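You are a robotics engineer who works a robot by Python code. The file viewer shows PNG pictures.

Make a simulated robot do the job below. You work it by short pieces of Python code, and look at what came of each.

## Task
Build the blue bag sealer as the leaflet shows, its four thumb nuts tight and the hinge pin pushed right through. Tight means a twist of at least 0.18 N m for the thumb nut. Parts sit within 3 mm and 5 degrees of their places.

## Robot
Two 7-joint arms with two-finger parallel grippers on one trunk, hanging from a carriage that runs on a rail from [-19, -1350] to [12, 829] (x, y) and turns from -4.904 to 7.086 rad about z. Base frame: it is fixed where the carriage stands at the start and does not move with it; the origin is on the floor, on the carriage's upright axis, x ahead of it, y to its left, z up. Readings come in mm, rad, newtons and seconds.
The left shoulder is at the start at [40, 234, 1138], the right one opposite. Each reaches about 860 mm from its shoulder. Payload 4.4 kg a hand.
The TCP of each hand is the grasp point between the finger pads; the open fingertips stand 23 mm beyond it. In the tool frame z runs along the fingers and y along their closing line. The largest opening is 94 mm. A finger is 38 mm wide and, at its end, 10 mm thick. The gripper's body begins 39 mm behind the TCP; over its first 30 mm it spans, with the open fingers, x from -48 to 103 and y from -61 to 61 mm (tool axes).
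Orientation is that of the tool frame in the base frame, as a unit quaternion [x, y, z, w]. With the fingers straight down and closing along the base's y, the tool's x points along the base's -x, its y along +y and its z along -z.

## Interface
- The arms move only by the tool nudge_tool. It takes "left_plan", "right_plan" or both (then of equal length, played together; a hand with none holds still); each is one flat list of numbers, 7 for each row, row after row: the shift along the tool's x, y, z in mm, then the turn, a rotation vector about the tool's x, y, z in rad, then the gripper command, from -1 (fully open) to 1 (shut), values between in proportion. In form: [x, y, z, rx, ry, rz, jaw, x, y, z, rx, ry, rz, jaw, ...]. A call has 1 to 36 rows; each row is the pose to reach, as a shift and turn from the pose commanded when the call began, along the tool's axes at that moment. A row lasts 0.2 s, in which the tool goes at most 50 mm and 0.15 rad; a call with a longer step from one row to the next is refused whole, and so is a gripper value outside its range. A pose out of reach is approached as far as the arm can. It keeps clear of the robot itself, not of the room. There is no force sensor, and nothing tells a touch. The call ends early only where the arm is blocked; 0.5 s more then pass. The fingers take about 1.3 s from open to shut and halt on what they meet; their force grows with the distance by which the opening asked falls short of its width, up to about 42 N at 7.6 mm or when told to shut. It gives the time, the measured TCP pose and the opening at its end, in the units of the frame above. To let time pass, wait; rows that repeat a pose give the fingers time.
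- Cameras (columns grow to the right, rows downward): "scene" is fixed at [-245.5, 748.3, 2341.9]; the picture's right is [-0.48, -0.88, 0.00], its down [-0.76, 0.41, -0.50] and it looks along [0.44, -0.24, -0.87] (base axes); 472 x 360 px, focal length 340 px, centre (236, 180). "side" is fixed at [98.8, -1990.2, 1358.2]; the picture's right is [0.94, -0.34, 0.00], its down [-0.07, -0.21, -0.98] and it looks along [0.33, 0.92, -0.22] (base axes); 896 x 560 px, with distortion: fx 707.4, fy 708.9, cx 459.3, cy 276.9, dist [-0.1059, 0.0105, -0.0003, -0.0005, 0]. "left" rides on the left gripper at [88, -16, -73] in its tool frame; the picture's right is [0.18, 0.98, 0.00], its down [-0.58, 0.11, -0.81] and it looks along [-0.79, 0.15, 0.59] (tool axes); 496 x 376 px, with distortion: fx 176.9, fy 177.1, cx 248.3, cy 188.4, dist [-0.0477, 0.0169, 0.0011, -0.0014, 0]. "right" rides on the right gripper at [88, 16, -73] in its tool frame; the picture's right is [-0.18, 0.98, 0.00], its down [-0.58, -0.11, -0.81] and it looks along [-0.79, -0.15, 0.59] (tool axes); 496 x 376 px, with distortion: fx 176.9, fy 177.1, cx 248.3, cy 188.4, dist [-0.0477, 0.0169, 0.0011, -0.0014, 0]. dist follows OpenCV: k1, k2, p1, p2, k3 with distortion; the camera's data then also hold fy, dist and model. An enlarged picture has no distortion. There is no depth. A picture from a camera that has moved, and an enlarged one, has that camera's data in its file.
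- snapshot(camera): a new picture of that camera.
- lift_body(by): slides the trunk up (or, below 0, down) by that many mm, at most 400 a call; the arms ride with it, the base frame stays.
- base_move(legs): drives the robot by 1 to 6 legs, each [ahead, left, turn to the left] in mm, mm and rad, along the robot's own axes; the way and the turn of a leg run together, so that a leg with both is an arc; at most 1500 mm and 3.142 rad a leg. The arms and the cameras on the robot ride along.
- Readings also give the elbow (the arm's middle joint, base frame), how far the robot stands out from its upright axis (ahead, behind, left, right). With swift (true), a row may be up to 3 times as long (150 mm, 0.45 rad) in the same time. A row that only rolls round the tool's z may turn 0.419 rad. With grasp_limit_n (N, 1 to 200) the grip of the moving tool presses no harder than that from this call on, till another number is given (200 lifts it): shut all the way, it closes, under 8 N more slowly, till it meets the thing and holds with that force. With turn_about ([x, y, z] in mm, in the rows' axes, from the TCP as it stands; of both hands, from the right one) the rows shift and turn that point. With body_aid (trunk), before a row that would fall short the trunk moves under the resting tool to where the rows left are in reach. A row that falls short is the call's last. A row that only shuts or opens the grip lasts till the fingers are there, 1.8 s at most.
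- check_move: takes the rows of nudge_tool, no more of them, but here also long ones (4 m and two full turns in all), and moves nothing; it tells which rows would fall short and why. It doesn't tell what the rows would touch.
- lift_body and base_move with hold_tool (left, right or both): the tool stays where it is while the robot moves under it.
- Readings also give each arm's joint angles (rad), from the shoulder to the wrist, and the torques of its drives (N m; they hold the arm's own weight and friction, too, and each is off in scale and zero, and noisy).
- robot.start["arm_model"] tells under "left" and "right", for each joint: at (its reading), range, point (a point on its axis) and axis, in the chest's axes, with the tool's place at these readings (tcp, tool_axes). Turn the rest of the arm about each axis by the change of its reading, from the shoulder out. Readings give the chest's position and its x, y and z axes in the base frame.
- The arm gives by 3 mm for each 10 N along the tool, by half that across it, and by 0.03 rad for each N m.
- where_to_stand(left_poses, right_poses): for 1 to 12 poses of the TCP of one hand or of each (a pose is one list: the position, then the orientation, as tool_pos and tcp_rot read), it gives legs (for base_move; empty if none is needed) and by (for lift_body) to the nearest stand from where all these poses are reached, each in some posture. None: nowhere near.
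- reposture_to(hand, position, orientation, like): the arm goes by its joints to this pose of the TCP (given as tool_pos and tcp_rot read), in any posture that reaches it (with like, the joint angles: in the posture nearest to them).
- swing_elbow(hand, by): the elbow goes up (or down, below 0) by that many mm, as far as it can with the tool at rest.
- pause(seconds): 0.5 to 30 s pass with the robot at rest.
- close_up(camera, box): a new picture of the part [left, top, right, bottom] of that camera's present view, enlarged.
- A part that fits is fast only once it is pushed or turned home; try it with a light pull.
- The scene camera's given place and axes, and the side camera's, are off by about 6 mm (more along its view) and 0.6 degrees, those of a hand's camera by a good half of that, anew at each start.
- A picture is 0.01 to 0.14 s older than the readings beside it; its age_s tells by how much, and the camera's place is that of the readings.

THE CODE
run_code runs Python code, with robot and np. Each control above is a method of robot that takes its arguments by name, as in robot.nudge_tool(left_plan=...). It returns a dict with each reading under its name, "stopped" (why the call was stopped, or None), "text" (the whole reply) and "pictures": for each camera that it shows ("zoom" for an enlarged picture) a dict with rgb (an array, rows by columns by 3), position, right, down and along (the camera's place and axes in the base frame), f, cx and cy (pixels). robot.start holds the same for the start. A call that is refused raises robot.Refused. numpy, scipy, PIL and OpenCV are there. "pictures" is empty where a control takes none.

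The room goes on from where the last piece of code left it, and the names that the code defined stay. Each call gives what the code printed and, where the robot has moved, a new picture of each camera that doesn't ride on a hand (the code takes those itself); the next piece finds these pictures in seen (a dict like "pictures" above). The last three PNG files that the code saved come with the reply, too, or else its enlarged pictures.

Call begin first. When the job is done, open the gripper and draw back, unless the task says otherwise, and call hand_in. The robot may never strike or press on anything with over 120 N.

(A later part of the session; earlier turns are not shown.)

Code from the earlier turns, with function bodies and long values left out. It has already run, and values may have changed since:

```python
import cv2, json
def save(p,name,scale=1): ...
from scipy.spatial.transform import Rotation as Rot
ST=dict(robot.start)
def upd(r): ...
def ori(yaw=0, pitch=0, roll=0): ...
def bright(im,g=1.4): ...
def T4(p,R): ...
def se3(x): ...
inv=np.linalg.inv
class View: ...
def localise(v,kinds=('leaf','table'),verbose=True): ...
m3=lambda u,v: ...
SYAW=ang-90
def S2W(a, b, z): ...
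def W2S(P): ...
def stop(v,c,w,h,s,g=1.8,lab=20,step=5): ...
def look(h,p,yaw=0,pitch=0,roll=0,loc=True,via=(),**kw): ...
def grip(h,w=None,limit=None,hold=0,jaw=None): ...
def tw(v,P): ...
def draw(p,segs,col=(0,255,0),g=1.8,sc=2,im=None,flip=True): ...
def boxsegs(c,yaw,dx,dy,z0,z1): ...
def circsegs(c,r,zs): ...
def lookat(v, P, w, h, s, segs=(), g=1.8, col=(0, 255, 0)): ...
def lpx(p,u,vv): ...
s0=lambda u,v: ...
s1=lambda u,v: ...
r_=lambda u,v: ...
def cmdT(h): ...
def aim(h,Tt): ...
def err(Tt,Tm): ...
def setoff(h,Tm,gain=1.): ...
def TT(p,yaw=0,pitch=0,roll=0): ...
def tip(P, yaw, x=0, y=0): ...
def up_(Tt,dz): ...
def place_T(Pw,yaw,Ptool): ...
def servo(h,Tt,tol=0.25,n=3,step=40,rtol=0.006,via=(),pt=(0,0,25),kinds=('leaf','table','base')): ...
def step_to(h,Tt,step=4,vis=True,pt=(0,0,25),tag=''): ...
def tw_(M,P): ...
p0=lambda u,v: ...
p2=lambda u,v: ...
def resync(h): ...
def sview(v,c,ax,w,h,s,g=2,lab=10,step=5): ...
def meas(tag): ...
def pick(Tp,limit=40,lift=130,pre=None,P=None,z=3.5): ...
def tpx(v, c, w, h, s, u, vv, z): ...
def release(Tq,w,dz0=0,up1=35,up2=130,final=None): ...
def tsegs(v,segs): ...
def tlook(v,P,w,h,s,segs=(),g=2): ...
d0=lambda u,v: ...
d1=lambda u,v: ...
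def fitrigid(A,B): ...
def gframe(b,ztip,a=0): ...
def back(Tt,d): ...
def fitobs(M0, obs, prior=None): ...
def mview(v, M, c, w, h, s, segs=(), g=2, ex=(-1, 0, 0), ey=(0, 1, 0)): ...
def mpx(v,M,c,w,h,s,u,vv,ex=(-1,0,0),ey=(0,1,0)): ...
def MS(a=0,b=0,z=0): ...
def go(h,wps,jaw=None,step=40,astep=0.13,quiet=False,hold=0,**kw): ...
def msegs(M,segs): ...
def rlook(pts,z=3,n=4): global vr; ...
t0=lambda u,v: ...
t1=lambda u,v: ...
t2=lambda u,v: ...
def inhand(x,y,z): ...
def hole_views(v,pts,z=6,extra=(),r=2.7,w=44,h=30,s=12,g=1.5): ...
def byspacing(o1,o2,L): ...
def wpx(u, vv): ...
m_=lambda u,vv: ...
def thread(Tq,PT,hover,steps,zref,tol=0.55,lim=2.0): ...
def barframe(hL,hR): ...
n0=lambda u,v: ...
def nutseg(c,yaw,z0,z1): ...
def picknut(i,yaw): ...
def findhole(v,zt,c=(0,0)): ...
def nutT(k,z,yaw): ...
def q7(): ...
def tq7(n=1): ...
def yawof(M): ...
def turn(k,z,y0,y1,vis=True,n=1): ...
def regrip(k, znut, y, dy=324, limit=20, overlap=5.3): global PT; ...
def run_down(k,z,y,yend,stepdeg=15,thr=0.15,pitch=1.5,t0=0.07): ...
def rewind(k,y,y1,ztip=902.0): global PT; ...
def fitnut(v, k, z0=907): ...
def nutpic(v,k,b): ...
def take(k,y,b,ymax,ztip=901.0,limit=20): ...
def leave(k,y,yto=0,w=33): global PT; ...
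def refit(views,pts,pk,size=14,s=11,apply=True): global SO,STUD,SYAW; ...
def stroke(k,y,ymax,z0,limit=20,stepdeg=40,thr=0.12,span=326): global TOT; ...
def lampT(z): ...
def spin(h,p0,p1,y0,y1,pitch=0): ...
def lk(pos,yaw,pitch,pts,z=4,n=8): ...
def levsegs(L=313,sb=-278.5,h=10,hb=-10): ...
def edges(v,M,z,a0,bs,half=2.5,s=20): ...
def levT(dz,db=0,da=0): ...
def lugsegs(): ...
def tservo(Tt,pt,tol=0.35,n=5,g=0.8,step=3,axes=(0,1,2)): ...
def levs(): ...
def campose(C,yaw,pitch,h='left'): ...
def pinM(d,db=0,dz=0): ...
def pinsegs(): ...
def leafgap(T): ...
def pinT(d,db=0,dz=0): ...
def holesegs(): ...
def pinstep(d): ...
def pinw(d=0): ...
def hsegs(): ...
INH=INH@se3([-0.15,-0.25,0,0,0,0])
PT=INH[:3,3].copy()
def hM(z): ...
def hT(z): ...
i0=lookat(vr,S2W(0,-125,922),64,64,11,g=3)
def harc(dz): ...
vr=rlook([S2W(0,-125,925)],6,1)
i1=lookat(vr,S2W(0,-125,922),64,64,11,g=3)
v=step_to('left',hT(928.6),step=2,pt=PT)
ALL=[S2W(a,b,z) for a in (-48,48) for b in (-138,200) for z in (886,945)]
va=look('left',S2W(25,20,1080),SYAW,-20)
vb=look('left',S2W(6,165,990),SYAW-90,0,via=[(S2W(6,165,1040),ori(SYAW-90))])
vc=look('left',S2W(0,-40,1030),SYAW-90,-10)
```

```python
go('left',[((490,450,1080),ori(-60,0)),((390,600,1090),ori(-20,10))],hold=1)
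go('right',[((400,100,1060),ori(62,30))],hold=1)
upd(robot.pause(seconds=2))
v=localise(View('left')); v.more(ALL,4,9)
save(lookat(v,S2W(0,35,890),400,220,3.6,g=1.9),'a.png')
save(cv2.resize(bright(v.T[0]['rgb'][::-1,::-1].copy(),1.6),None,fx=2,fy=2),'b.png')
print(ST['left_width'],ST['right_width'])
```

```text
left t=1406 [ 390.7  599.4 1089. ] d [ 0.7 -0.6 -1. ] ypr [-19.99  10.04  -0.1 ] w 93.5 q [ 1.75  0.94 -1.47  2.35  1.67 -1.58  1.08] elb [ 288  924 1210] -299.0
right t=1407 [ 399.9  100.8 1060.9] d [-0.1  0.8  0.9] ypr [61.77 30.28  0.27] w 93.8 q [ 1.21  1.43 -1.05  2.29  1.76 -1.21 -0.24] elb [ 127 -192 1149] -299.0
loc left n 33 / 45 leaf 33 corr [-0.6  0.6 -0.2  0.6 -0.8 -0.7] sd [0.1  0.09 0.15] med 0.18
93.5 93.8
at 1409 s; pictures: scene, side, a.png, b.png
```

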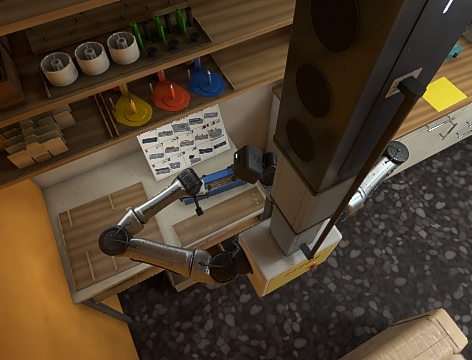

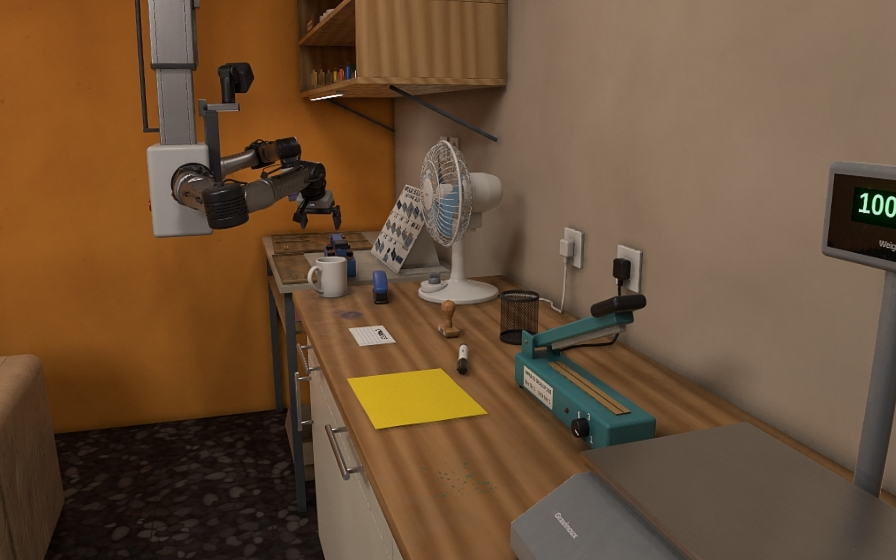

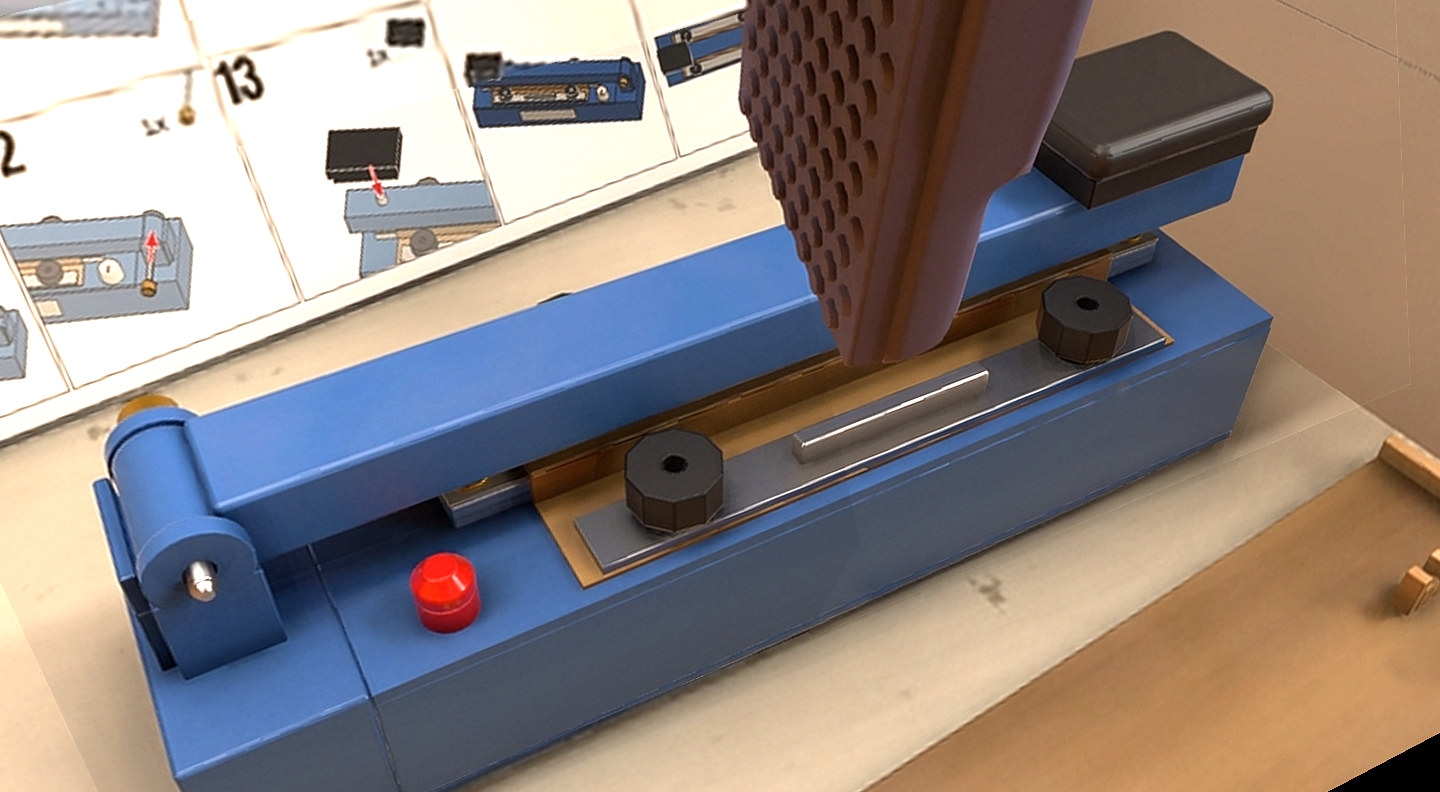

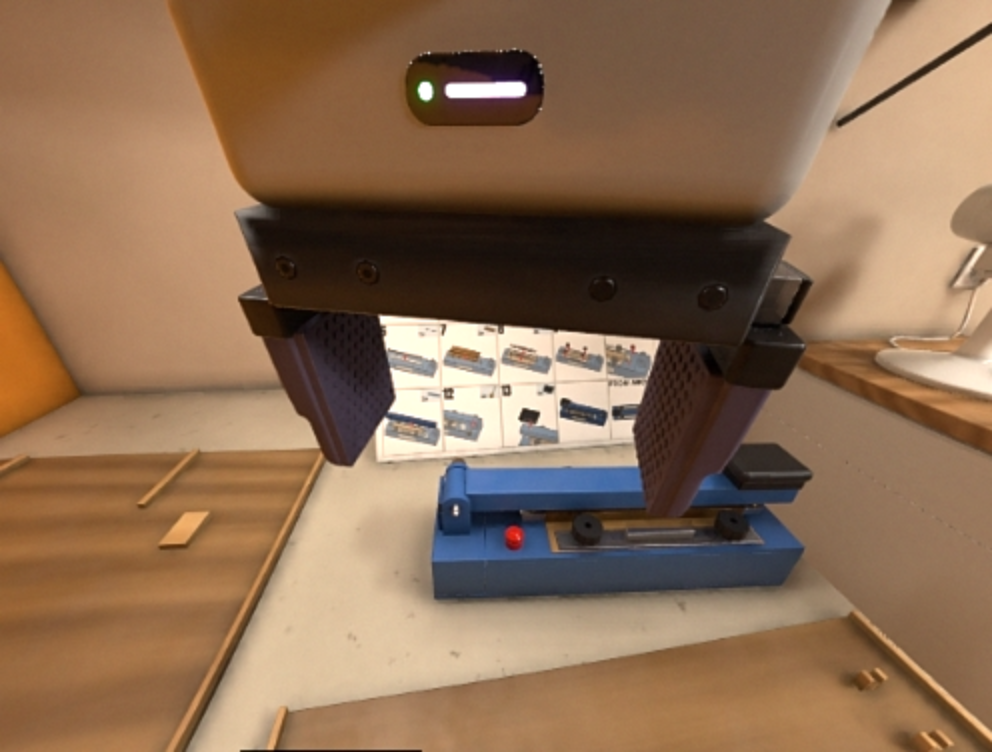

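Request:
hand_in()

```text
Handed in.
```

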